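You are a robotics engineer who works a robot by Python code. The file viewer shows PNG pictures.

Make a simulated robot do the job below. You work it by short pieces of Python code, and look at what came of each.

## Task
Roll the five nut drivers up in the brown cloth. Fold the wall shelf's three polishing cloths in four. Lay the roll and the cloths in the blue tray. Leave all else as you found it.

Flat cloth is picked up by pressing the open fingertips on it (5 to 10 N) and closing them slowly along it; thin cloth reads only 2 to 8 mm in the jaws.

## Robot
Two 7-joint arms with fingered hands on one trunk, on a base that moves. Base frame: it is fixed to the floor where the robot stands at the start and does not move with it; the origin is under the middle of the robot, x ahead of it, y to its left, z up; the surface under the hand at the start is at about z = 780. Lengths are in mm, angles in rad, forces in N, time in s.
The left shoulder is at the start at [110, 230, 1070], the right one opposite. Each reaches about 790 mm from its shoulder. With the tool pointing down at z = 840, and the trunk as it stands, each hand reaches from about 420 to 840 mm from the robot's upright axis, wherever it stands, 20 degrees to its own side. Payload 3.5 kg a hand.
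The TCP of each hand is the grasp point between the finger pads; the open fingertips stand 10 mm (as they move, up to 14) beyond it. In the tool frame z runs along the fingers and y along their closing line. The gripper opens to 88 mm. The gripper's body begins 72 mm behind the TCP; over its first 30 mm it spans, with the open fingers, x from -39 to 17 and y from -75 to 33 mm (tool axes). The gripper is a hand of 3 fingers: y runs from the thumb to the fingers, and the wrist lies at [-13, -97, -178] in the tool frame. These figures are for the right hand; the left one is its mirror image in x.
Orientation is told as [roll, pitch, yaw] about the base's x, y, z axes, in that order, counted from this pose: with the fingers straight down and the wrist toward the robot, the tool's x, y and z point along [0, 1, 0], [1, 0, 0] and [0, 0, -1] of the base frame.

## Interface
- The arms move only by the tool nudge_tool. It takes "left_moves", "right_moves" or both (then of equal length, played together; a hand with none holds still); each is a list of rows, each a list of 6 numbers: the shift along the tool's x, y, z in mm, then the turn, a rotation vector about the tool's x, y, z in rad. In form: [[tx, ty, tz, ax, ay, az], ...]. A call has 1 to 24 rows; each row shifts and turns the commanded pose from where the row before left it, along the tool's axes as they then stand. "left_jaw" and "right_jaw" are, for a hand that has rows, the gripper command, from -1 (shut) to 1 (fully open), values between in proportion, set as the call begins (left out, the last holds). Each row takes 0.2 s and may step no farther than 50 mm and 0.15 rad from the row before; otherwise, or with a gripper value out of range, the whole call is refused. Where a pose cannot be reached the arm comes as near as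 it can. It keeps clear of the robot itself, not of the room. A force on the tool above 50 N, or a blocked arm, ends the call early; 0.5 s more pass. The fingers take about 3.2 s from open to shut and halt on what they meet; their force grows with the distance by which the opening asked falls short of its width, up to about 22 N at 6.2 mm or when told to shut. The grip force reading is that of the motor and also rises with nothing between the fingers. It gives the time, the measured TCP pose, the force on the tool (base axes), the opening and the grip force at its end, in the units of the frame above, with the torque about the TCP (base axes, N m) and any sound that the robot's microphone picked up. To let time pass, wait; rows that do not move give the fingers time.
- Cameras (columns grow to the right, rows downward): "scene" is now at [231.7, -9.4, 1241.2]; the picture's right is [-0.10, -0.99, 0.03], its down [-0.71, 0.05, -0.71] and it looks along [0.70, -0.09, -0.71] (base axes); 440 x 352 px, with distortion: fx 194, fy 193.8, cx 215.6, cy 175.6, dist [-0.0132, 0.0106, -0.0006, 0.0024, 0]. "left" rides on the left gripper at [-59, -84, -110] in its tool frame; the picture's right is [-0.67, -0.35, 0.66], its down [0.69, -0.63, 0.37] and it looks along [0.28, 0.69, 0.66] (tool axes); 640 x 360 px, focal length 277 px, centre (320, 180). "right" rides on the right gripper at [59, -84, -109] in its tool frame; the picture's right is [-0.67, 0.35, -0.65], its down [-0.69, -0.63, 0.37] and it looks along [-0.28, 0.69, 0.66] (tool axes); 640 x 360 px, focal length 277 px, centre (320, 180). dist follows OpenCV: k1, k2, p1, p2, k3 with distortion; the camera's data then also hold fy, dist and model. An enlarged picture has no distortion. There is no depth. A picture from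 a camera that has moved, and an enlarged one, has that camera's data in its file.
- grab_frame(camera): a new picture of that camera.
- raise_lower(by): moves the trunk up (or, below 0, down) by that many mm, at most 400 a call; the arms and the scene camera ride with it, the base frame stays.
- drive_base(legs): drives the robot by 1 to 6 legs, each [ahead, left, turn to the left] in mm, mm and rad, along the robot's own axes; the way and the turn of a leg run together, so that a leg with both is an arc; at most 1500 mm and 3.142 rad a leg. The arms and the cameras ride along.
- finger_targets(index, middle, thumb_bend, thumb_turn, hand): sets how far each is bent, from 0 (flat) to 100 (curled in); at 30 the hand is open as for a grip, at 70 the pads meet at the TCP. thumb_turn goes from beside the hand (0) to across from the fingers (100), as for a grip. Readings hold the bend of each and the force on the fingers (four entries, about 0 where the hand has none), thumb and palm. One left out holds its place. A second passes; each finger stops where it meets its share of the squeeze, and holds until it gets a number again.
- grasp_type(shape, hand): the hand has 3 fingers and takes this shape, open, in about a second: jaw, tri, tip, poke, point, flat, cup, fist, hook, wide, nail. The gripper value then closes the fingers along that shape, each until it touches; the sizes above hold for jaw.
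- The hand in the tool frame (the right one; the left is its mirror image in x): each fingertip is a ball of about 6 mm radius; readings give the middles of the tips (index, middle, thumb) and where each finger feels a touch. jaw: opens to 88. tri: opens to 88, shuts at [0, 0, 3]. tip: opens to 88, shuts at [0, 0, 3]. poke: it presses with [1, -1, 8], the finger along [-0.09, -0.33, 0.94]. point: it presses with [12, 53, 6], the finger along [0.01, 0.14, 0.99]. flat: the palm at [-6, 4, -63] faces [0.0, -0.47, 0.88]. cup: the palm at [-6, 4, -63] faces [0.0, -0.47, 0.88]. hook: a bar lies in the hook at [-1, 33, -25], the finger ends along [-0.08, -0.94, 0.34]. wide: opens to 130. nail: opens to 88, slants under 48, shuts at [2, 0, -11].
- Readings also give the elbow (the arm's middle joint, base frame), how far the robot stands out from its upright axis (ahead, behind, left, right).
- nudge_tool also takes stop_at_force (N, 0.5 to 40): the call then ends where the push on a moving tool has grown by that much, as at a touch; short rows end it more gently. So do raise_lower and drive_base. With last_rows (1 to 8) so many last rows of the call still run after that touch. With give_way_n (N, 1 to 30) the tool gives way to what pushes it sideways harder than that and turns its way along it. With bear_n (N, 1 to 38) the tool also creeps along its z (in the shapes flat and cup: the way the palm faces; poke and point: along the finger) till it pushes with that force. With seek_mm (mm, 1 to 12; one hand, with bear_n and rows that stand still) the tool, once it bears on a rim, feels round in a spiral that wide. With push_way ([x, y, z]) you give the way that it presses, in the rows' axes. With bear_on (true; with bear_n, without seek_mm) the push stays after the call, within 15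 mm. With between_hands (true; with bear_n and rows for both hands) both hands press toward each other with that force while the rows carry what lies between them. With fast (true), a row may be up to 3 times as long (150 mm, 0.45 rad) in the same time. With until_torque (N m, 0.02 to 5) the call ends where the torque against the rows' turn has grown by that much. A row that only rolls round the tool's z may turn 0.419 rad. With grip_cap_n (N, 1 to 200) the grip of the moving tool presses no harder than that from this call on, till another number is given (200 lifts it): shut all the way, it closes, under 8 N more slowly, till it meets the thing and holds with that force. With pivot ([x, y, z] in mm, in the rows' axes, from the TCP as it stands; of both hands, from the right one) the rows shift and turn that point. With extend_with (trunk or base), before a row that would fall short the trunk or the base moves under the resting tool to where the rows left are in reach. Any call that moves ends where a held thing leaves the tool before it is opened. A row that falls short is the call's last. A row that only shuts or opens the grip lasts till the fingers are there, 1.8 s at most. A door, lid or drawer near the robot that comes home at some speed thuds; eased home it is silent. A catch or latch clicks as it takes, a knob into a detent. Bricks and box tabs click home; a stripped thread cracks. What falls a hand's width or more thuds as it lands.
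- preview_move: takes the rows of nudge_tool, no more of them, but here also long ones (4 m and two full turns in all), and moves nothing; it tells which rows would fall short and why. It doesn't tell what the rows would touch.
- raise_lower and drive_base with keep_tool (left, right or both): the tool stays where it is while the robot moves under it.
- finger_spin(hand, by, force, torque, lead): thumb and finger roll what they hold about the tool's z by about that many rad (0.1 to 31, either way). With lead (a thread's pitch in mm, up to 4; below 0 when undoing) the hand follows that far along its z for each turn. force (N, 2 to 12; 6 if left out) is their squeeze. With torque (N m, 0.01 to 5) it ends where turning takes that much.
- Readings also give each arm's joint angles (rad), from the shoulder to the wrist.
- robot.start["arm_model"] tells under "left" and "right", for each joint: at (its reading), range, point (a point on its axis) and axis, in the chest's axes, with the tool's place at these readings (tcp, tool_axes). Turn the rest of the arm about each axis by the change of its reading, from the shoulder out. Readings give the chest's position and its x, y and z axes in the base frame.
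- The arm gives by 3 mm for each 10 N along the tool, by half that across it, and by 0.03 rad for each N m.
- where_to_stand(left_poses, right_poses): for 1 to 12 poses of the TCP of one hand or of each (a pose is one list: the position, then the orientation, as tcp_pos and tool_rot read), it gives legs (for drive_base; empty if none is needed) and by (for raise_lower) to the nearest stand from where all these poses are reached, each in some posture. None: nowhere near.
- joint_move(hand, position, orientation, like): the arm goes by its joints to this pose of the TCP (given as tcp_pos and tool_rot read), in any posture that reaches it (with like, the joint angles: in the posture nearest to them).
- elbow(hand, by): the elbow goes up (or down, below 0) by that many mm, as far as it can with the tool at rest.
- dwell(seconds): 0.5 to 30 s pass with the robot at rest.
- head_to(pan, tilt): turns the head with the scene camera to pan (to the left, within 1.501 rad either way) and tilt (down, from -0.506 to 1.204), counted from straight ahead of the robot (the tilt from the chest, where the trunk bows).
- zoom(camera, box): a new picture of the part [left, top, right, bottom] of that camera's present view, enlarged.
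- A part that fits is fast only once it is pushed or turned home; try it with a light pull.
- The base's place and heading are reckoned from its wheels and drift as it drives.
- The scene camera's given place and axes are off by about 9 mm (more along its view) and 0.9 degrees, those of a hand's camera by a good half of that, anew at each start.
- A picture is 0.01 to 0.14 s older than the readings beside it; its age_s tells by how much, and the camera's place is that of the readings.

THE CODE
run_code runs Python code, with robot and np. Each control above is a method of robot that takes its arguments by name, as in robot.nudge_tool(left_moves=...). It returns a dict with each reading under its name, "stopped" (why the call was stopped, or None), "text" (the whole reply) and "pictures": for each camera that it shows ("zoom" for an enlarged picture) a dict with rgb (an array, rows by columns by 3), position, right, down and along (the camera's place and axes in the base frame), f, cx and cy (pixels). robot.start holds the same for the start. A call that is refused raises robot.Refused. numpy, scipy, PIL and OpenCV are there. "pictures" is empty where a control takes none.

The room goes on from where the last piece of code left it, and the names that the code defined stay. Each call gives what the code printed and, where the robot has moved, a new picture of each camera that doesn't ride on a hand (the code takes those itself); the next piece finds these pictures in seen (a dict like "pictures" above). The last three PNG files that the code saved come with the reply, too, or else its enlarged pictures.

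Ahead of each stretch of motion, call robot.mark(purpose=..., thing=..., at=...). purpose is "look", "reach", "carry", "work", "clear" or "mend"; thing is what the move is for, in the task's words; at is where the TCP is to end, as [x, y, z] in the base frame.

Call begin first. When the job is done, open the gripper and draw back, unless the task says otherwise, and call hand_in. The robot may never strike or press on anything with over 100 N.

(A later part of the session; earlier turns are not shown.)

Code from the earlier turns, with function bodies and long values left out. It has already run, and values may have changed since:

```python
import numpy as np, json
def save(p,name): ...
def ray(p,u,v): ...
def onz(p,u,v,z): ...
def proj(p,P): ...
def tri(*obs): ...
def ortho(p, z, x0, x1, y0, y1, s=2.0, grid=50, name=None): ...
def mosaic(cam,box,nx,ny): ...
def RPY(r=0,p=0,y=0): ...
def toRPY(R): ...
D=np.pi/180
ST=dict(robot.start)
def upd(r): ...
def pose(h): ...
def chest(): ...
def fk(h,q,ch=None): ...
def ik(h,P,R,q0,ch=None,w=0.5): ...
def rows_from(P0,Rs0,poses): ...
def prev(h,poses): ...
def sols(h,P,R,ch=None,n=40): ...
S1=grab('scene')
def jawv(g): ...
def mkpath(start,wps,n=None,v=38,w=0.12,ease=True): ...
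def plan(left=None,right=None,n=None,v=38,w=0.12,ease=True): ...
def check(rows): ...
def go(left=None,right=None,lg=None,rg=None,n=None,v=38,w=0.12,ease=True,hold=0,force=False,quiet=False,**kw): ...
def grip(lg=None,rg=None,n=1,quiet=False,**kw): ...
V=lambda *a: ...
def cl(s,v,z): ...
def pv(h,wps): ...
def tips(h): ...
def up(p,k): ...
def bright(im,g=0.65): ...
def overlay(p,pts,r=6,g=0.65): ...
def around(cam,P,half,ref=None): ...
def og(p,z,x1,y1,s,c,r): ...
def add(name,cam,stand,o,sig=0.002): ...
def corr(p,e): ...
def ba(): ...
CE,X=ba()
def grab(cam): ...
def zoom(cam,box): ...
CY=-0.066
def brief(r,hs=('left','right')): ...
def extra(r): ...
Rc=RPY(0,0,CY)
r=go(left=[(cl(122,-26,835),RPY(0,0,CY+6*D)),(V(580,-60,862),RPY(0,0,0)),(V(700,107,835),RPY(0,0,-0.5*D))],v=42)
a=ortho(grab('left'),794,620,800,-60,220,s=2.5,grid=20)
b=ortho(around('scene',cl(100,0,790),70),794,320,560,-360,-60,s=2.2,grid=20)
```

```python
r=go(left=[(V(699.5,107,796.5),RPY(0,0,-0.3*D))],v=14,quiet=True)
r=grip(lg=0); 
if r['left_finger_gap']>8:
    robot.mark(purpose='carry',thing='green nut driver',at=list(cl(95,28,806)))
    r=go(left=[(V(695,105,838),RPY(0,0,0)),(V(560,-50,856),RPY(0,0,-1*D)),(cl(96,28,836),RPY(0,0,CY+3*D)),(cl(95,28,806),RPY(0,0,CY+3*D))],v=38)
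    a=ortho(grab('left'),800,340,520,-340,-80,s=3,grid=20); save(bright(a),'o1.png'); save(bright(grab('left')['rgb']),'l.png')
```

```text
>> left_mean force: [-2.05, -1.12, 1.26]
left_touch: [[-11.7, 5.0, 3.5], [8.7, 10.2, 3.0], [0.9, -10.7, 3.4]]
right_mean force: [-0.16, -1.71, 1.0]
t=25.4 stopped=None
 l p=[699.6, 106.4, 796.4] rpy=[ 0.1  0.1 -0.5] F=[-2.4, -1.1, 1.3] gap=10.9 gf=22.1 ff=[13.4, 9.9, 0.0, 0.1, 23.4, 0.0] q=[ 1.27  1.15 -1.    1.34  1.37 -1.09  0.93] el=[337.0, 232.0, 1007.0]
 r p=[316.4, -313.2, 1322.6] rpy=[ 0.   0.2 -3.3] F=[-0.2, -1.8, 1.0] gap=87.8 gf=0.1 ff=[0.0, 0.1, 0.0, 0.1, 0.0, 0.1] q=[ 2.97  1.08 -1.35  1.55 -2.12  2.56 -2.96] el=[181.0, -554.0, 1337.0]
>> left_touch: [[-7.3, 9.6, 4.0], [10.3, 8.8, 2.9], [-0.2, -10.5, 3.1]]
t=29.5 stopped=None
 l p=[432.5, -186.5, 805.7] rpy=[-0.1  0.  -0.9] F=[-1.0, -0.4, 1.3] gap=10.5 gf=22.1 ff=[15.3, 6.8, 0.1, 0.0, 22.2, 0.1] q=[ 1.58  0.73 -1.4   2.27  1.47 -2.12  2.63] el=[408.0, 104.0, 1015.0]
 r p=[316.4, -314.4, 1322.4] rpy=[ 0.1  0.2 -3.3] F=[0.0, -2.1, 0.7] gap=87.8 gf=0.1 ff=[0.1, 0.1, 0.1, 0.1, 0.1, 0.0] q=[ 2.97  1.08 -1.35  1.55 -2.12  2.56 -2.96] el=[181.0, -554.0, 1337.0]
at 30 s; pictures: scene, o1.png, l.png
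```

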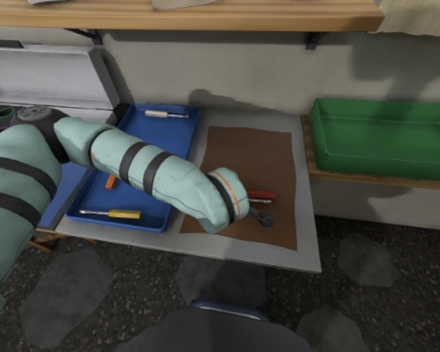

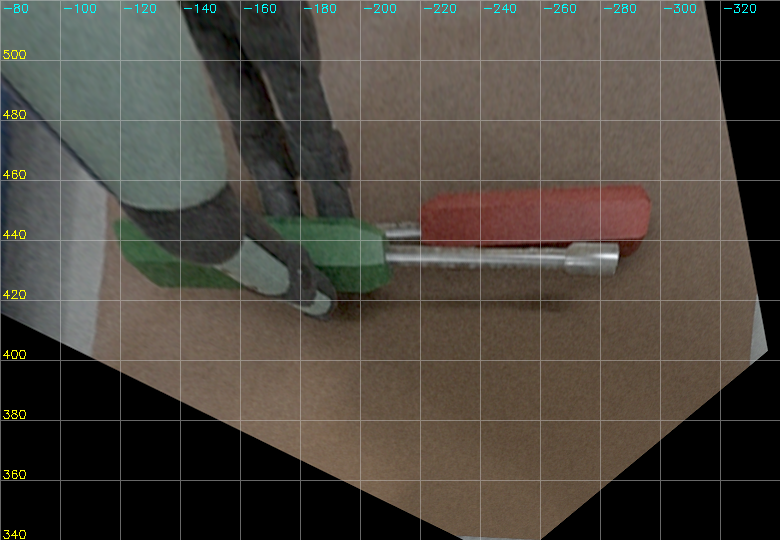

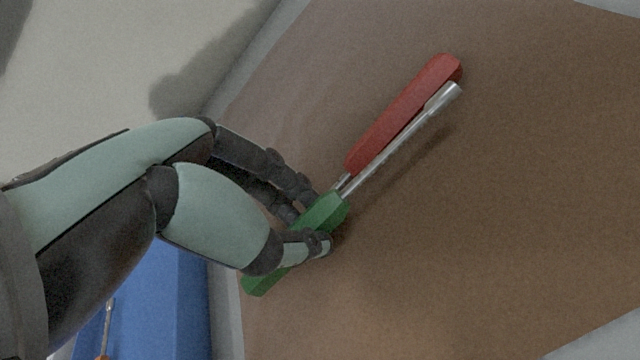

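```python
r=go(left=[(cl(95,28,804),RPY(0,0,CY+3*D))],n=1,quiet=True)
robot.mark(purpose='clear',thing='green nut driver',at=list(cl(95,28,838)))
r=grip(lg=32,quiet=True)
robot.mark(purpose='reach',thing='orange nut driver',at=[493,133,797])
r=go(left=[(cl(97,30,838),RPY(0,0,CY+3*D)),(V(470,-20,862),RPY(0,0,-44*D)),(V(493,133,835),RPY(0,0,-86*D))],v=42)
a=ortho(grab('left'),794,400,620,60,220,s=3,grid=20); b=ortho(around('scene',cl(100,0,790),70),793,320,540,-360,-60,s=3,grid=20)
save(bright(np.hstack([a,b])),'o1.png')
```

```text
>> left_touch: [[-7.3, 9.8, 3.8], [10.2, 8.9, 3.0], [-0.4, -9.7, 3.0]]
>> left_mean force: [-1.06, -0.34, 1.71]
right_mean force: [0.07, -2.22, 0.67]
t=35.0 stopped=None
 l p=[491.7, 132.9, 836.1] rpy=[  0.    0.2 -85.9] F=[-1.2, -0.8, 0.6] gap=32.2 gf=0.1 ff=[0.0, 0.1, 0.1, 0.0, 0.1, 0.0] q=[ 0.92  1.62 -0.78  1.7   2.64 -1.35 -0.91] el=[224.0, 312.0, 1067.0]
 r p=[316.5, -312.9, 1322.5] rpy=[ 0.   0.2 -3.3] F=[0.1, -1.7, 1.9] gap=87.8 gf=0.1 ff=[0.0, 0.1, 0.0, 0.1, 0.0, 0.1] q=[ 2.97  1.08 -1.35  1.55 -2.12  2.56 -2.96] el=[181.0, -554.0, 1337.0]
at 35 s; pictures: scene, o1.png
```

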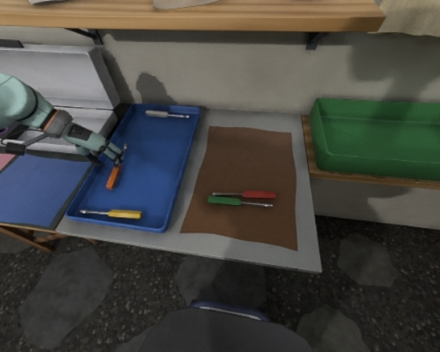

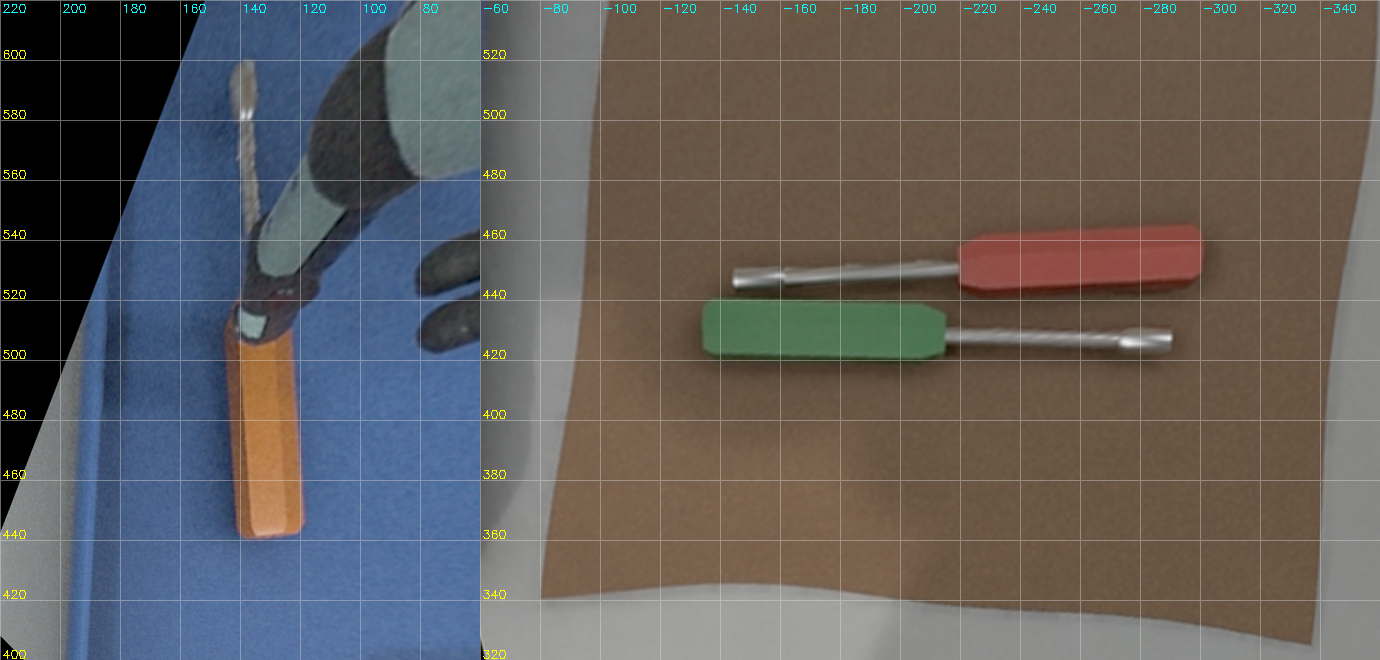

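```python
r=go(left=[(V(494,133.5,796.5),RPY(0,0,-86.5*D))],v=14,quiet=True)
r=grip(lg=0); 
if r['left_finger_gap']>8:
    robot.mark(purpose='carry',thing='orange nut driver',at=list(cl(78,-30,804)))
    r=go(left=[(V(492,128,838),RPY(0,0,-84*D)),(V(450,-60,858),RPY(0,0,-42*D)),(cl(78,-30,838),RPY(0,0,CY)),(cl(78,-30,805),RPY(0,0,CY+1*D))],v=38)
    a=ortho(grab('left'),801,340,520,-340,-80,s=3,grid=20); save(bright(a),'o1.png')
```

```text
>> left_mean force: [-0.71, -0.9, 0.95]
left_touch: [[-4.1, 8.3, 3.0], [8.9, 8.3, 3.1], [0.7, -10.6, 2.0]]
right_mean force: [0.1, -1.76, 1.79]
t=38.8 stopped=None
 l p=[493.8, 133.0, 796.6] rpy=[ -0.2   0.2 -86.3] F=[-0.6, -1.0, 0.8] gap=11.4 gf=21.9 ff=[14.0, 6.3, 0.0, 0.0, 20.2, 0.1] q=[ 0.86  1.56 -0.79  1.66  2.58 -1.31 -0.97] el=[230.0, 310.0, 1045.0]
 r p=[316.4, -312.8, 1322.6] rpy=[ 0.   0.2 -3.3] F=[0.1, -1.8, 1.8] gap=87.8 gf=0.0 ff=[0.0, 0.1, 0.1, 0.0, 0.0, 0.0] q=[ 2.97  1.08 -1.35  1.55 -2.12  2.56 -2.96] el=[181.0, -554.0, 1337.0]
>> left_touch: [[-3.0, 7.5, 2.5], [9.8, 7.6, 3.4], [1.3, -11.4, 1.8]]
t=43.2 stopped=None
 l p=[411.1, -243.7, 805.8] rpy=[-0.1 -0.1 -3.1] F=[-1.1, -1.3, 1.8] gap=10.9 gf=22.6 ff=[13.8, 7.3, 0.1, 0.1, 20.9, 0.1] q=[ 1.69  0.53 -1.46  2.17  1.54 -2.14  2.74] el=[420.0, 38.0, 1027.0]
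 r p=[316.3, -314.8, 1322.4] rpy=[ 0.1  0.2 -3.3] F=[0.8, -0.5, 0.1] gap=87.8 gf=0.1 ff=[0.1, 0.0, 0.1, 0.1, 0.0, 0.0] q=[ 2.97  1.08 -1.35  1.55 -2.12  2.56 -2.97] el=[181.0, -553.0, 1337.0]
at 43 s; pictures: scene, o1.png
```

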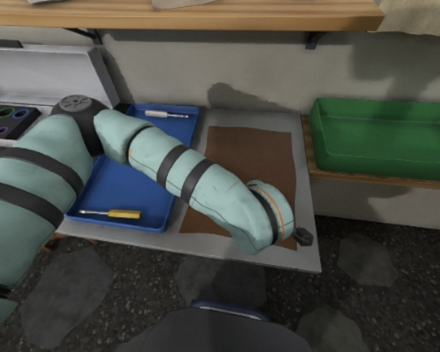

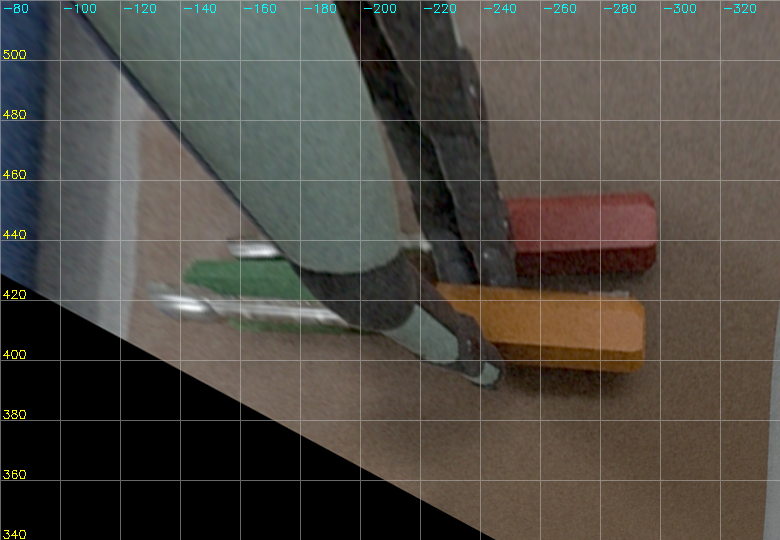

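```python
r=go(left=[(cl(77,-30,804),RPY(0,0,CY+3*D))],n=1,quiet=True)
robot.mark(purpose='clear',thing='orange nut driver',at=list(cl(78,-28,838)))
r=grip(lg=30,quiet=True)
robot.mark(purpose='reach',thing='grey nut driver',at=[740,68,797])
Rg=RPY(0,-8*D,-2.5*D)
r=go(left=[(cl(80,-28,838),RPY(0,0,CY+3*D)),(V(580,-80,862),RPY(0,-4*D,-1*D)),(V(738,68,835),Rg)],v=42)
a=ortho(grab('left'),794,660,820,-60,200,s=3,grid=20); b=ortho(around('scene',cl(100,0,790),70),793,320,480,-360,-60,s=3,grid=20)
save(bright(a),'o1.png'); save(bright(b),'o2.png'); save(bright(ortho(grab('left'),805,660,820,-60,200,s=3,grid=20)),'o3.png')
```

```text
>> left_touch: [[-5.4, 7.0, 2.7], [9.3, 8.4, 3.1], [2.5, -12.0, 1.5]]
>> left_mean force: [-0.95, -1.77, 1.46]
right_mean force: [0.85, -0.4, 0.31]
t=49.2 stopped=None
 l p=[736.1, 69.3, 835.9] rpy=[-0.1 -8.  -2.3] F=[-2.0, 0.2, 1.0] gap=28.3 gf=0.1 ff=[0.0, 0.0, 0.1, 0.0, 0.1, 0.0] q=[ 1.35  1.09 -1.01  1.31  1.26 -1.03  0.97] el=[355.0, 213.0, 1014.0]
 r p=[316.5, -313.3, 1322.4] rpy=[ 0.   0.2 -3.3] F=[1.1, -1.7, 2.4] gap=87.8 gf=0.0 ff=[0.1, 0.1, 0.0, 0.1, 0.0, 0.0] q=[ 2.97  1.07 -1.35  1.55 -2.12  2.56 -2.97] el=[180.0, -553.0, 1336.0]
at 49 s; pictures: scene, o1.png, o2.png, o3.png
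```

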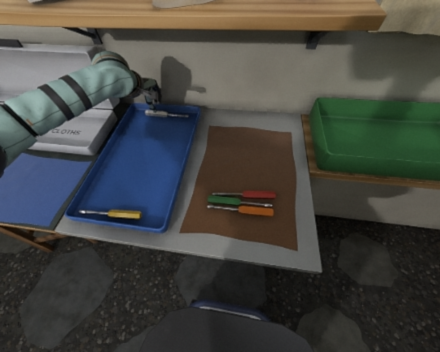

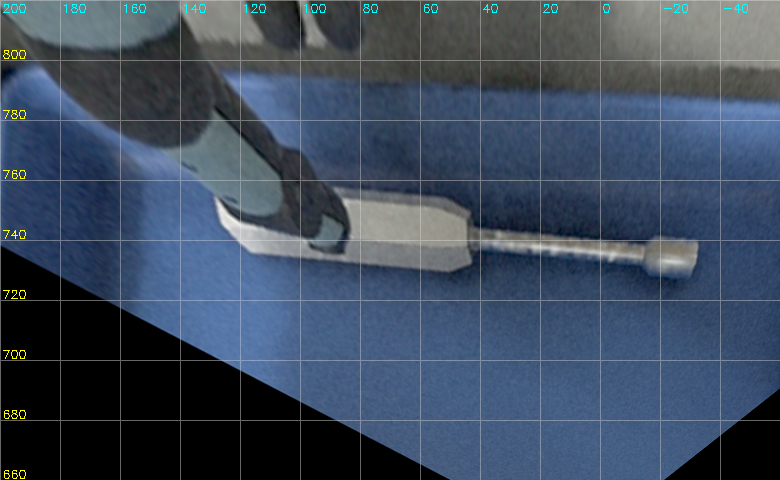

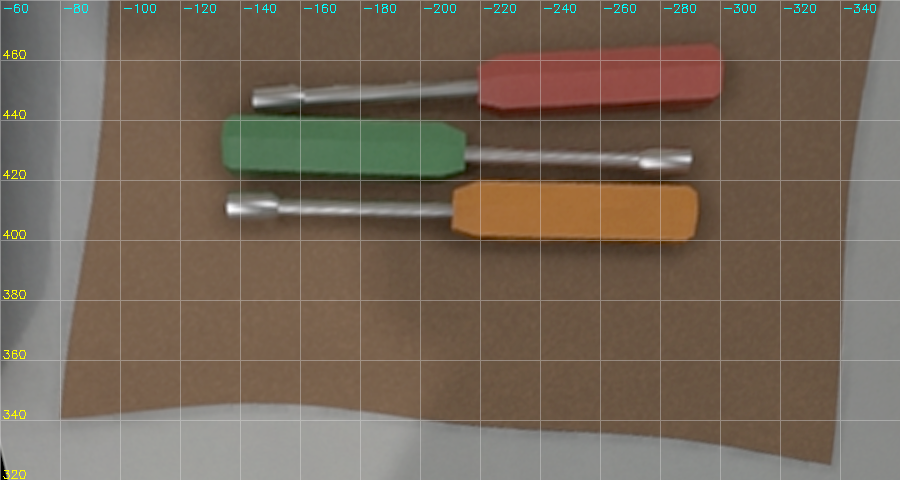

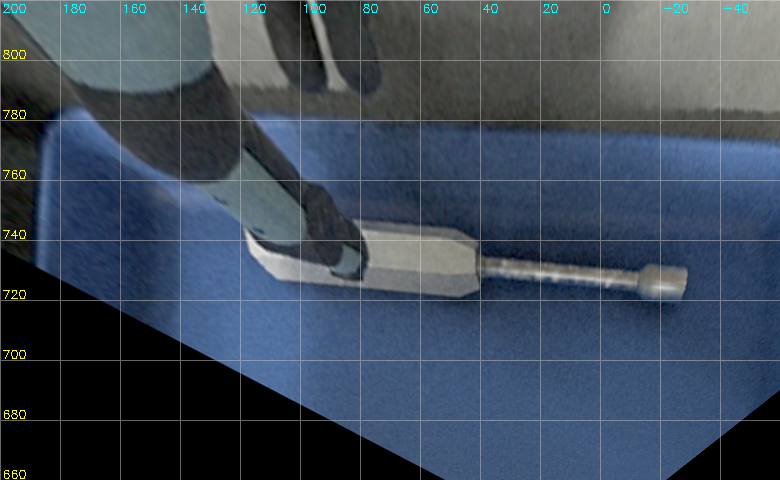

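```python
Rg=RPY(0,-8*D,-3.5*D)
r=go(left=[(V(740,68,815),Rg),(V(740.5,68,797),Rg)],v=12,stop_at_force=8)
if not r['stopped']:
  r=grip(lg=0); 
  if r['left_finger_gap']>8:
    robot.mark(purpose='carry',thing='grey nut driver',at=list(cl(58,30,804)))
    Rp=RPY(0,-8*D,CY+2.5*D)
    r=go(left=[(V(733,66,840),Rg),(V(560,-70,858),Rg),(cl(58,30,838),Rp),(cl(58,30,804),Rp)],v=38)
    a=ortho(grab('left'),801,340,520,-340,-80,s=3,grid=20); save(bright(a),'o1.png')
```

```text
>> left_touch: [-, [8.7, 33.8, 1.3], -]
stopped in row 6 (left hand): the force on the tool changed by as much as was asked; the commanded pose now lies on the row's line, as far along as the tool got
t=51.5 stopped=stopped in row 6 (left hand): the force on the tool changed by as much as was asked; the commanded pose now lies on the row's line, as far along as the tool got
 l p=[740.6, 68.1, 805.6] rpy=[ 0.  -8.6 -3.3] F=[-2.1, -1.3, 4.9] gap=29.7 gf=0.0 ff=[0.1, 2.7, 0.0, 0.0, 0.0, 0.0] q=[ 1.31  1.04 -1.02  1.26  1.2  -0.94  0.93] el=[356.0, 207.0, 998.0]
 r p=[316.7, -313.7, 1322.2] rpy=[ 0.   0.2 -3.3] F=[0.6, -1.7, 2.1] gap=87.8 gf=0.1 ff=[0.1, 0.0, 0.0, 0.0, 0.1, 0.1] q=[ 2.97  1.07 -1.35  1.55 -2.12  2.56 -2.97] el=[181.0, -553.0, 1336.0]
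at 52 s; pictures: scene
```

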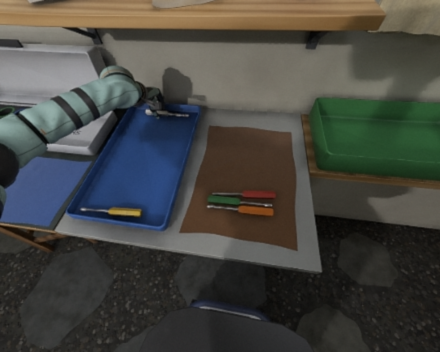

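```python
print(ST['left_fingertips'])
l=grab('left'); s=up(around('scene',V(740,68,800),37),2)
save(bright(l['rgb']),'l.png'); save(bright(s['rgb']),'s.png')
a=ortho(grab('scene'),800,320,820,-100,240,s=1.6,grid=20); b=ortho(corr(S1,CE['scene']),800,320,820,-100,240,s=1.6,grid=20); save(bright(np.hstack([a,b])),'o1.png')
```

```text
[[-4.4, 20.9, 3.5], [8.2, 21.7, 2.9], [-0.4, -22.4, 2.6]]
at 52 s; pictures: l.png, s.png, o1.png
```

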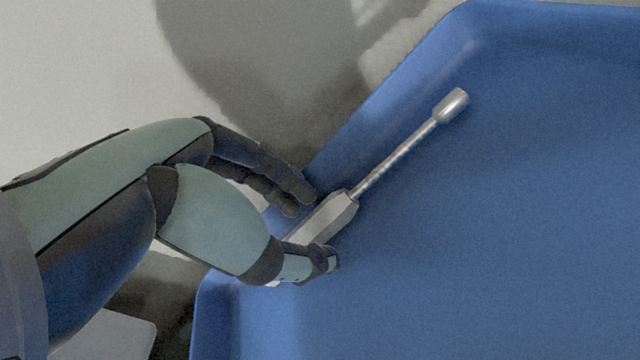

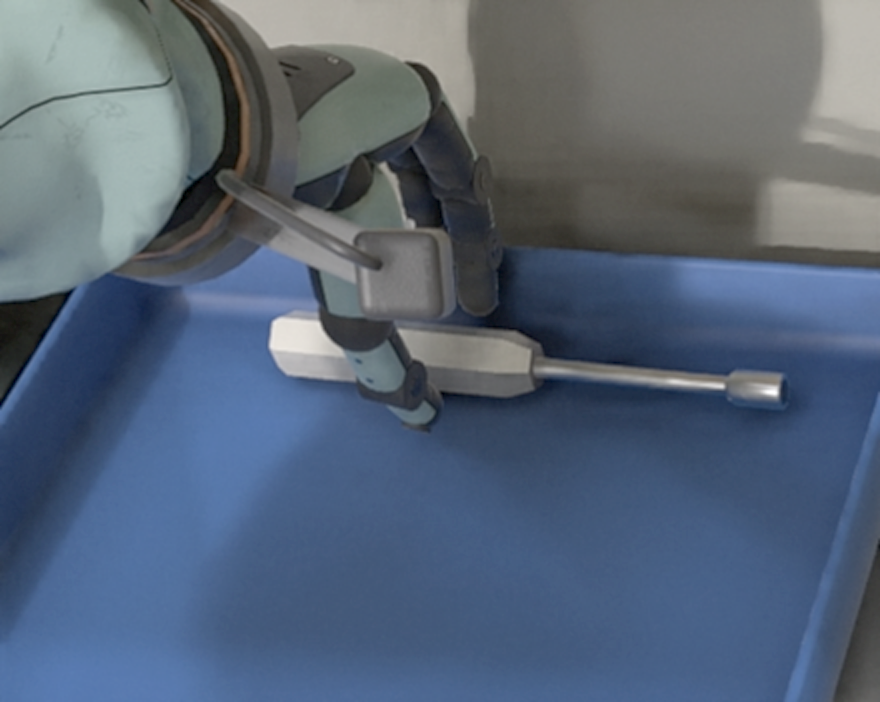

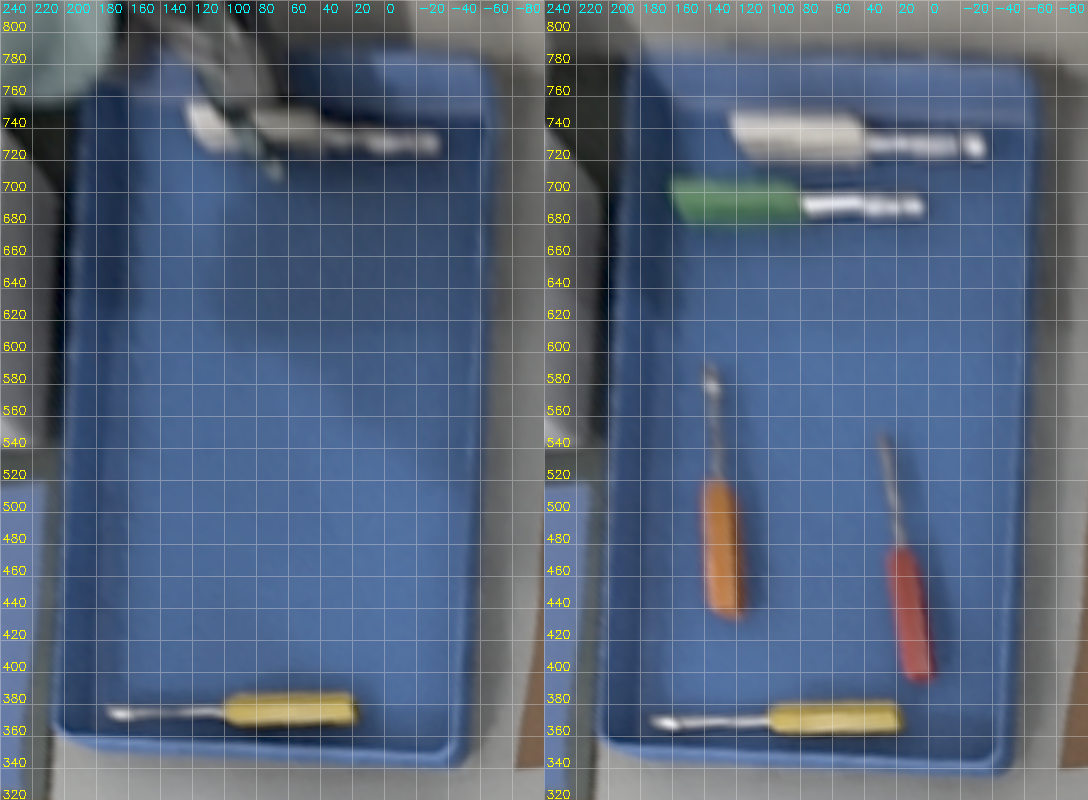

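```python
r=go(left=[(V(735,68,802),Rg),(V(732,68,797.5),Rg)],n=4,ease=False,stop_at_force=8)
if not r['stopped']:
  r=grip(lg=0); 
  l=grab('left'); save(bright(l['rgb']),'l.png'); save(bright(ortho(l,794,660,820,-60,200,s=3,grid=20)),'o1.png')
```

```text
>> left_touch: [-, -, [-2.4, -25.6, 9.6]]
t=52.8 stopped=None
 l p=[731.6, 67.8, 797.6] rpy=[ 0.1 -7.7 -3.8] F=[0.0, -0.6, 3.2] gap=29.8 gf=0.0 ff=[0.1, 0.1, 0.0, 0.0, 1.2, 0.0] q=[ 1.29  1.06 -1.02  1.3   1.19 -0.95  0.94] el=[352.0, 212.0, 995.0]
 r p=[315.9, -313.4, 1322.7] rpy=[ 0.   0.1 -3.3] F=[2.1, -2.2, -0.3] gap=87.8 gf=0.1 ff=[0.0, 0.1, 0.0, 0.0, 0.0, 0.0] q=[ 2.97  1.07 -1.35  1.55 -2.12  2.56 -2.97] el=[180.0, -553.0, 1337.0]
>> left_mean force: [-0.4, -0.52, 2.71]
left_touch: [[-3.1, 10.1, 2.4], [9.1, 9.8, 1.9], [-0.4, -9.0, 2.0]]
right_mean force: [2.15, -2.19, -0.4]
t=54.3 stopped=None
 l p=[731.8, 67.7, 796.8] rpy=[ 0.1 -7.7 -3.8] F=[-0.6, -0.4, 2.0] gap=13.9 gf=22.2 ff=[14.3, 6.8, 0.1, 0.0, 21.1, 0.0] q=[ 1.29  1.06 -1.02  1.3   1.19 -0.95  0.94] el=[352.0, 212.0, 995.0]
 r p=[316.3, -313.3, 1322.6] rpy=[ 0.   0.2 -3.3] F=[2.2, -2.1, -0.3] gap=87.8 gf=0.2 ff=[0.0, 0.0, 0.1, 0.0, 0.0, 0.0] q=[ 2.97  1.07 -1.35  1.55 -2.12  2.56 -2.97] el=[180.0, -553.0, 1336.0]
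at 54 s; pictures: scene, l.png, o1.png
```

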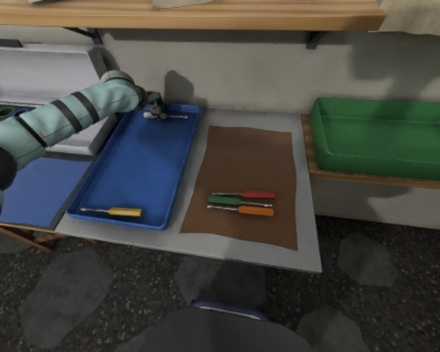

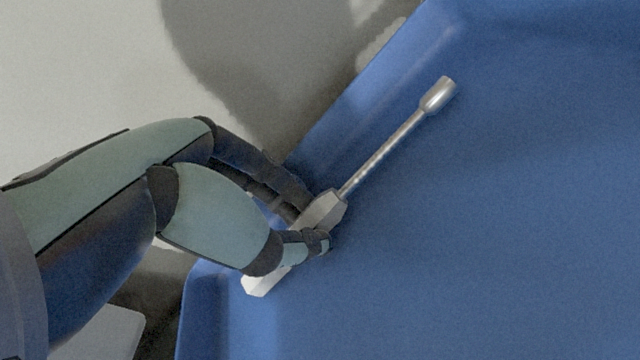

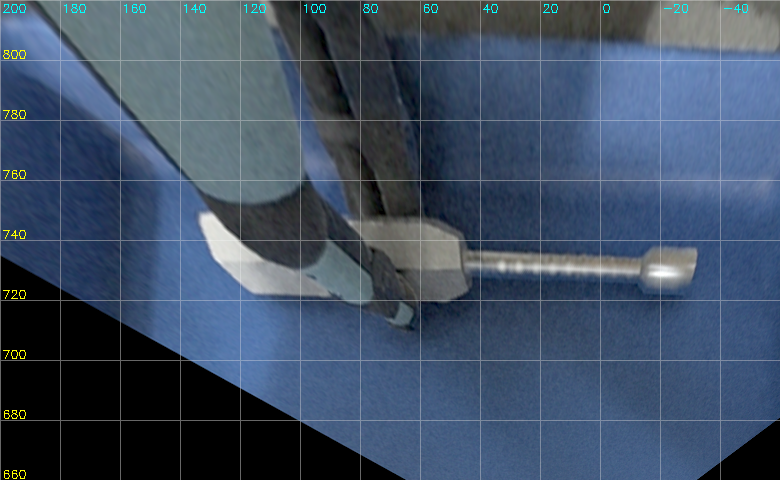

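```python
robot.mark(purpose='carry',thing='grey nut driver',at=list(cl(58,28,804)))
Rp=RPY(0,-8*D,CY+1*D)
r=go(left=[(V(726,66,840),Rg),(V(560,-70,858),Rg),(cl(58,28,838),Rp),(cl(58,28,803),Rp)],v=38)
a=ortho(grab('left'),800,340,520,-340,-80,s=3,grid=20); save(bright(a),'o1.png')
```

```text
>> left_touch: [[-6.4, 9.4, 2.6], [9.4, 8.6, 1.6], [0.1, -9.9, 2.3]]
t=58.6 stopped=None
 l p=[397.0, -185.4, 804.1] rpy=[ 0.1 -8.  -2.8] F=[-0.1, -0.3, 0.6] gap=12.3 gf=21.8 ff=[13.7, 6.8, 0.0, 0.1, 20.5, 0.0] q=[ 1.57  0.65 -1.5   2.42  1.48 -2.42  2.96] el=[411.0, 84.0, 1001.0]
 r p=[316.5, -314.6, 1322.4] rpy=[ 0.1  0.2 -3.3] F=[0.6, -2.4, 1.4] gap=87.8 gf=0.1 ff=[0.0, 0.1, 0.0, 0.0, 0.0, 0.1] q=[ 2.97  1.08 -1.35  1.55 -2.12  2.56 -2.96] el=[181.0, -553.0, 1337.0]
at 59 s; pictures: scene, o1.png
```

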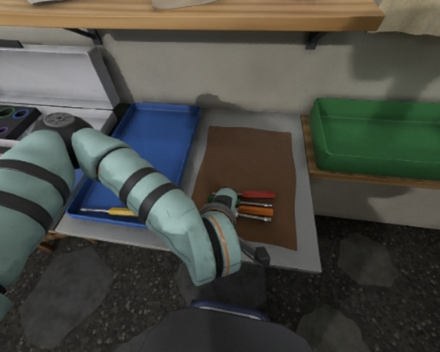

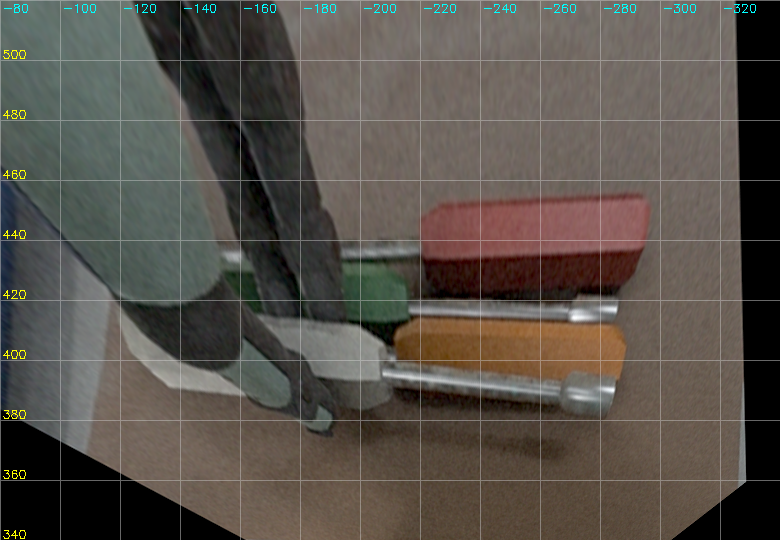

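```python
robot.mark(purpose='clear',thing='grey nut driver',at=list(cl(62,34,845)))
r=grip(lg=30,quiet=True)
r=go(left=[(cl(59,29,835),Rp),(V(440,-110,865),RPY(0,0,-1*D))],v=36,quiet=True)
robot.mark(purpose='reach',thing='yellow nut driver',at=[395,75,798])
Sa=grab('scene')
r=upd(robot.drive_base(legs=[[-70,0,0]])); print(r['stopped'],r['robot x, y, heading'])
Ry=RPY(0,10*D,1*D)
r=go(left=[(V(384,40,858),RPY(0,7*D,0)),(V(386,75,835),Ry)],v=36)
a=ortho(grab('left'),794,320,480,-60,200,s=3,grid=20); b=ortho(around('scene',cl(100,0,790),70),793,320,480,-360,-60,s=3,grid=20)
save(bright(a),'o1.png'); save(bright(b),'o2.png'); save(bright(grab('left')['rgb']),'l.png')
```

```text
>> left_mean force: [-0.15, -0.44, 0.63]
right_mean force: [0.67, -2.33, 1.5]
None [-76.2, -195.2, -0.055]
t=65.7 stopped=None
 l p=[386.4, 74.5, 834.5] rpy=[-0.2 10.   0.9] F=[-0.9, -1.0, 1.0] gap=29.7 gf=0.0 ff=[0.0, 0.1, 0.0, 0.0, 0.0, 0.0] q=[ 1.    1.66 -0.81  2.35  1.53 -1.4   1.59] el=[153.0, 315.0, 1080.0]
 r p=[247.4, -308.6, 1322.5] rpy=[ 0.   0.2 -3.2] F=[-0.1, -1.4, -0.8] gap=87.8 gf=0.1 ff=[0.1, 0.0, 0.0, 0.0, 0.1, 0.0] q=[ 2.97  1.07 -1.35  1.55 -2.12  2.56 -2.97] el=[112.0, -549.0, 1336.0]
at 66 s; pictures: scene, o1.png, o2.png, l.png
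```

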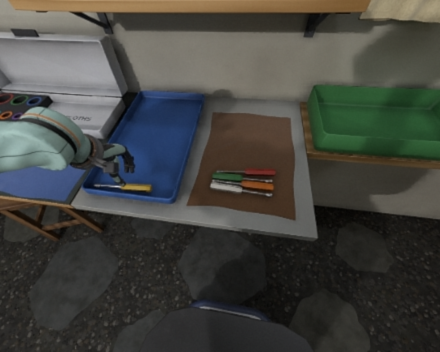

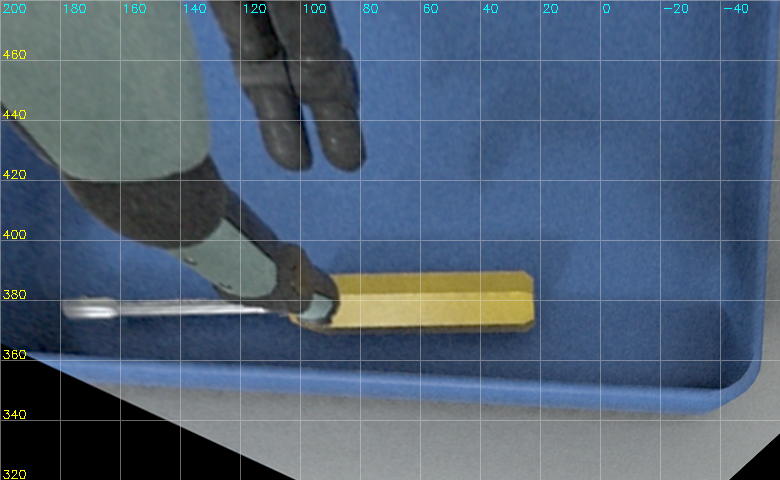

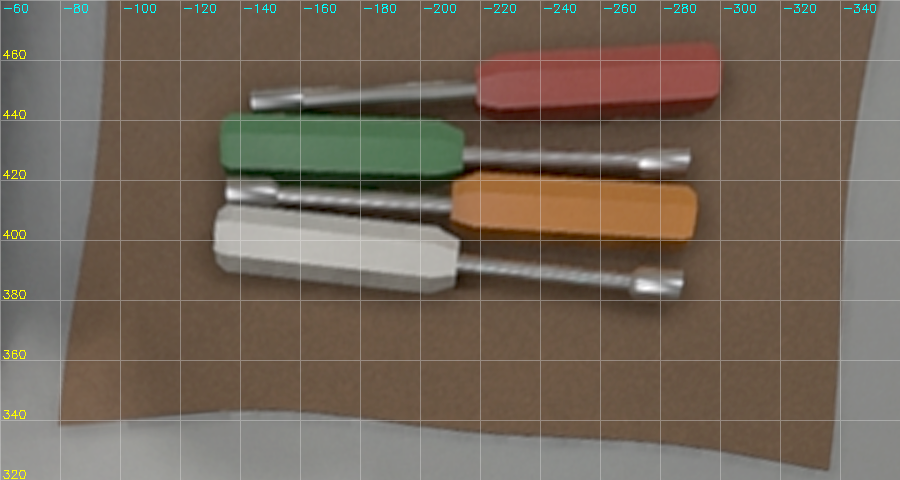

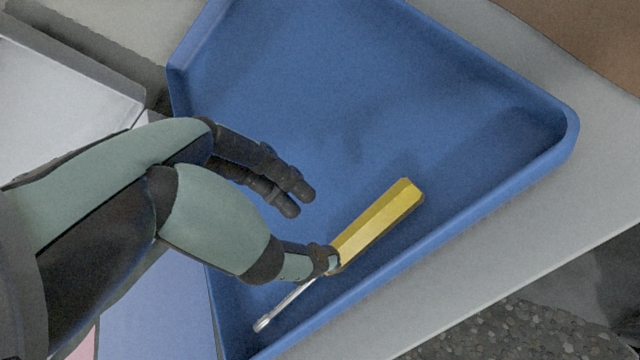

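```python
r=go(left=[(V(388,76,813),Ry),(V(391,76,804),Ry),(V(397,76,799),Ry)],n=7,ease=False,stop_at_force=7)
if not r['stopped']:
  r=grip(lg=0); 
l=grab('left'); save(bright(l['rgb']),'l.png'); save(bright(ortho(l,794,320,480,-60,200,s=3,grid=20)),'o1.png')
```

```text
t=67.7 stopped=None
 l p=[397.1, 76.1, 799.5] rpy=[ 0.2 10.2  1. ] F=[-1.3, -1.5, 1.1] gap=29.8 gf=0.0 ff=[0.1, 0.0, 0.0, 0.0, 0.1, 0.1] q=[ 0.94  1.58 -0.85  2.29  1.41 -1.38  1.58] el=[164.0, 313.0, 1055.0]
 r p=[247.8, -308.6, 1322.4] rpy=[ 0.   0.2 -3.2] F=[-1.0, -0.7, -1.5] gap=87.8 gf=0.0 ff=[0.0, 0.1, 0.1, 0.0, 0.0, 0.0] q=[ 2.97  1.07 -1.35  1.55 -2.12  2.56 -2.97] el=[112.0, -549.0, 1336.0]
>> left_mean force: [-1.15, -1.37, 1.36]
left_touch: [[-5.9, 8.5, 4.5], [9.7, 10.9, 3.5], [-1.2, -7.8, 3.8]]
right_mean force: [-0.78, -0.93, -1.22]
t=69.2 stopped=None
 l p=[396.9, 76.1, 800.3] rpy=[ 0.2 10.1  1. ] F=[-1.3, -1.1, 2.4] gap=13.7 gf=22.4 ff=[11.6, 6.1, 0.0, 0.0, 18.0, 0.0] q=[ 0.94  1.58 -0.85  2.29  1.41 -1.38  1.58] el=[163.0, 313.0, 1055.0]
 r p=[247.2, -308.7, 1322.6] rpy=[ 0.   0.2 -3.2] F=[-0.8, -1.0, -1.1] gap=87.8 gf=0.0 ff=[0.0, 0.0, 0.0, 0.0, 0.0, 0.0] q=[ 2.97  1.07 -1.35  1.55 -2.12  2.56 -2.97] el=[112.0, -549.0, 1336.0]
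at 69 s; pictures: scene, l.png, o1.png
```

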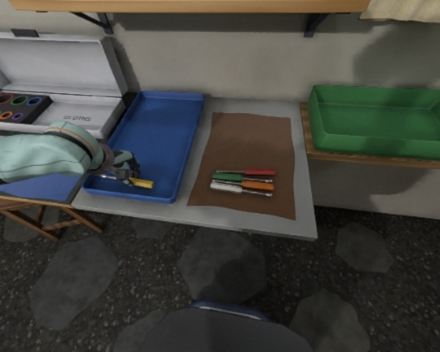

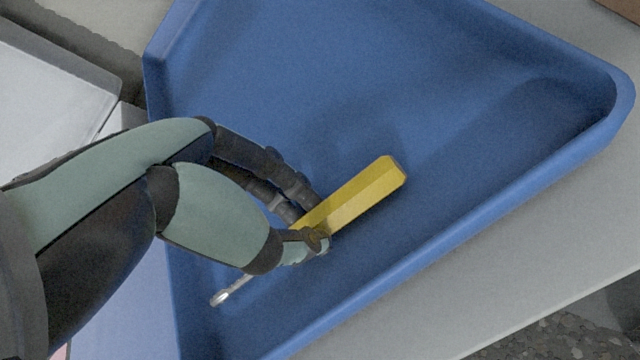

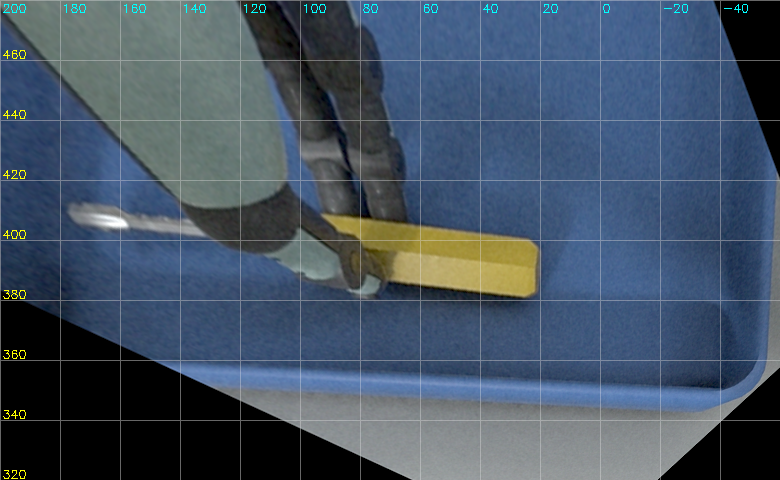

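```python
robot.mark(purpose='carry',thing='yellow nut driver',at=[434,-244,814])
Rp=RPY(0,6*D,3*D)
r=go(left=[(V(399,73,842),Ry),(V(418,-90,862),RPY(0,8*D,2*D)),(V(434,-244,845),Rp),(V(434,-244,816),Rp)],v=34)
l=grab('left'); save(bright(l['rgb']),'l.png'); save(bright(ortho(l,810,340,520,-340,-80,s=3,grid=20)),'o1.png')
```

```text
>> stopped in row 3 (left hand): the held thing left the tool; the commanded pose is now the measured one
t=70.1 stopped=stopped in row 3 (left hand): the held thing left the tool; the commanded pose is now the measured one
 l p=[400.8, 64.9, 845.3] rpy=[0.2 9.6 1.1] F=[-1.0, 0.3, -1.2] gap=0.0 gf=0.1 ff=[0.0, 0.0, 0.0, 0.1, 0.0, 0.0] q=[ 1.06  1.6  -0.81  2.31  1.58 -1.49  1.61] el=[169.0, 310.0, 1072.0]
 r p=[247.7, -308.9, 1322.4] rpy=[ 0.   0.2 -3.2] F=[0.0, -1.2, -0.5] gap=87.8 gf=0.1 ff=[0.0, 0.1, 0.0, 0.0, 0.0, 0.1] q=[ 2.97  1.07 -1.35  1.55 -2.12  2.56 -2.97] el=[112.0, -549.0, 1336.0]
at 70 s; pictures: scene, l.png, o1.png
```

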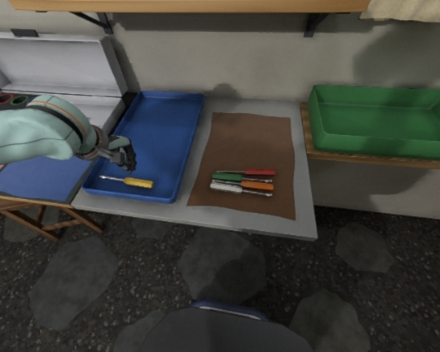

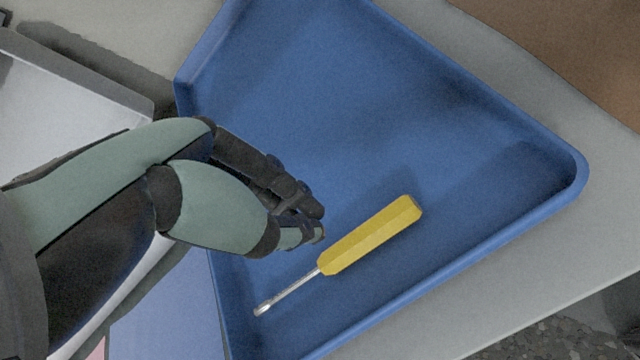

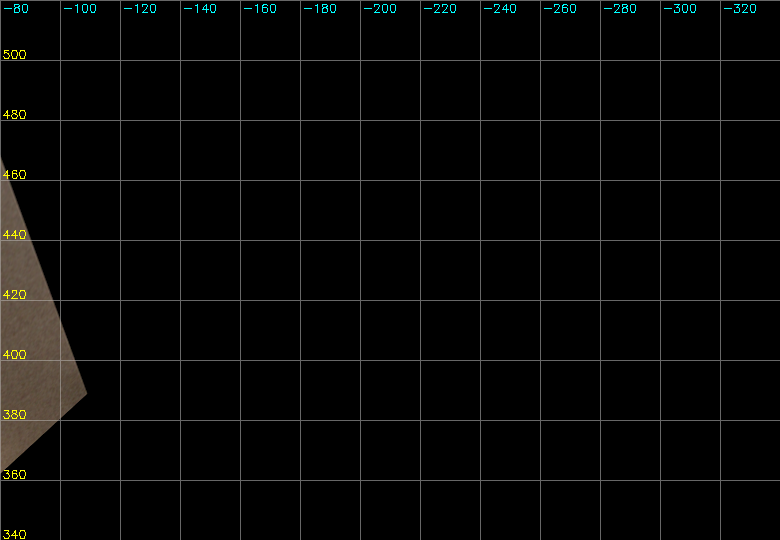

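```python
save(bright(ortho(l,793,320,480,-60,200,s=3,grid=20)),'o1.png')
save(bright(ortho(around('scene',V(400,80,793),45),793,320,480,-60,200,s=3,grid=20)),'o2.png')
```

```text
at 70 s; pictures: o1.png, o2.png
```

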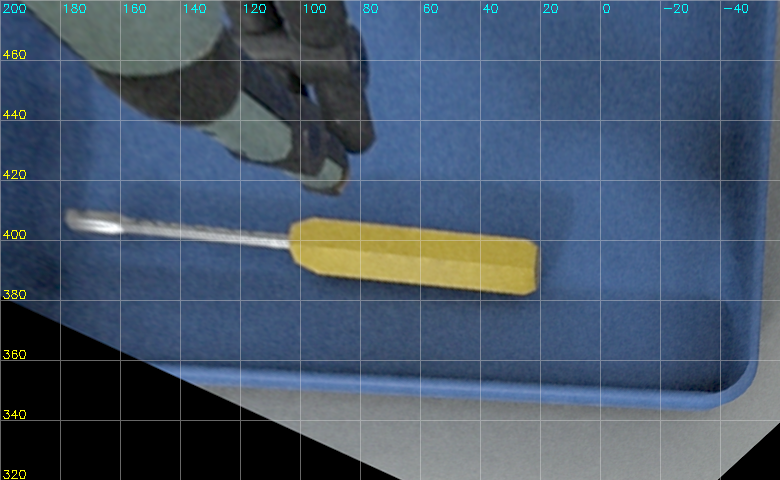

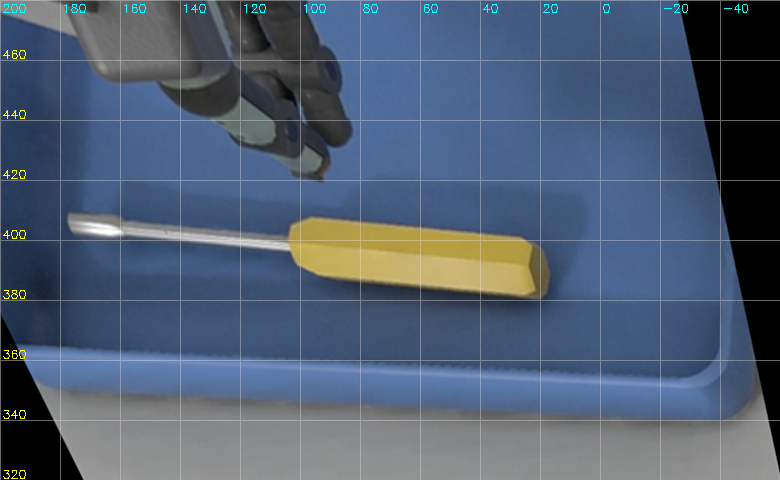

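```python
robot.mark(purpose='mend',thing='yellow nut driver',at=[399,76,796])
Ry=RPY(0,1.5*D,-5*D)
r=go(left=[(V(400,75,820),Ry),(V(399,76,796),Ry)],n=8,lg=30)
r=grip(lg=0)
if r['left_finger_gap']>8:
    robot.mark(purpose='carry',thing='yellow nut driver',at=[434,-244,812])
    Rp=RPY(0,1.5*D,-1*D)
    r=go(left=[(V(401,73,842),Ry),(V(418,-90,860),Ry),(V(434,-244,843),Rp),(V(434,-244,813),Rp)],v=34)
l=grab('left'); save(bright(l['rgb']),'l.png'); save(bright(ortho(l,810,340,520,-340,-80,s=3,grid=20)),'o1.png')
```

```text
t=72.1 stopped=None
 l p=[398.6, 76.1, 795.8] rpy=[ 0.2  1.5 -5. ] F=[0.0, -0.8, 1.3] gap=28.1 gf=0.0 ff=[0.0, 0.0, 0.1, 0.0, 0.0, 0.0] q=[ 0.82  1.63 -0.82  2.36  1.13 -1.18  1.54] el=[145.0, 320.0, 1060.0]
 r p=[247.3, -308.6, 1322.6] rpy=[ 0.   0.2 -3.2] F=[-0.2, -1.9, 0.2] gap=87.8 gf=0.1 ff=[0.0, 0.0, 0.0, 0.1, 0.0, 0.0] q=[ 2.97  1.07 -1.35  1.55 -2.12  2.56 -2.97] el=[112.0, -549.0, 1336.0]
>> left_mean force: [0.23, -0.89, 1.39]
left_touch: [[-7.1, 7.0, 2.9], [9.9, 9.5, 3.3], [2.4, -10.3, 1.8]]
right_mean force: [-0.27, -1.87, 0.22]
t=73.6 stopped=None
 l p=[398.5, 76.1, 795.8] rpy=[ 0.2  1.6 -5. ] F=[0.3, -1.0, 1.3] gap=11.2 gf=22.2 ff=[13.9, 7.2, 0.1, 0.1, 21.2, 0.0] q=[ 0.82  1.63 -0.82  2.36  1.13 -1.18  1.54] el=[145.0, 320.0, 1060.0]
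 r p=[247.4, -308.6, 1322.6] rpy=[ 0.   0.2 -3.2] F=[-0.3, -1.8, 0.2] gap=87.8 gf=0.1 ff=[0.0, 0.1, 0.1, 0.0, 0.0, 0.0] q=[ 2.97  1.07 -1.35  1.55 -2.12  2.56 -2.97] el=[112.0, -549.0, 1336.0]
>> left_touch: [[-4.9, 7.7, 2.6], [8.8, 7.7, 3.6], [-0.3, -10.6, 2.4]]
t=77.7 stopped=None
 l p=[433.6, -243.0, 814.5] rpy=[-0.2  1.4 -1.2] F=[-1.3, -0.1, 0.1] gap=11.2 gf=21.9 ff=[16.6, 4.6, 0.0, 0.0, 21.3, 0.0] q=[ 1.54  0.55 -1.23  1.88  1.42 -2.05  2.31] el=[344.0, 60.0, 989.0]
 r p=[247.3, -310.3, 1322.4] rpy=[ 0.1  0.2 -3.2] F=[0.3, -2.4, 0.5] gap=87.8 gf=0.1 ff=[0.1, 0.1, 0.1, 0.1, 0.1, 0.0] q=[ 2.97  1.07 -1.35  1.55 -2.12  2.56 -2.97] el=[112.0, -549.0, 1336.0]
at 78 s; pictures: scene, l.png, o1.png
```

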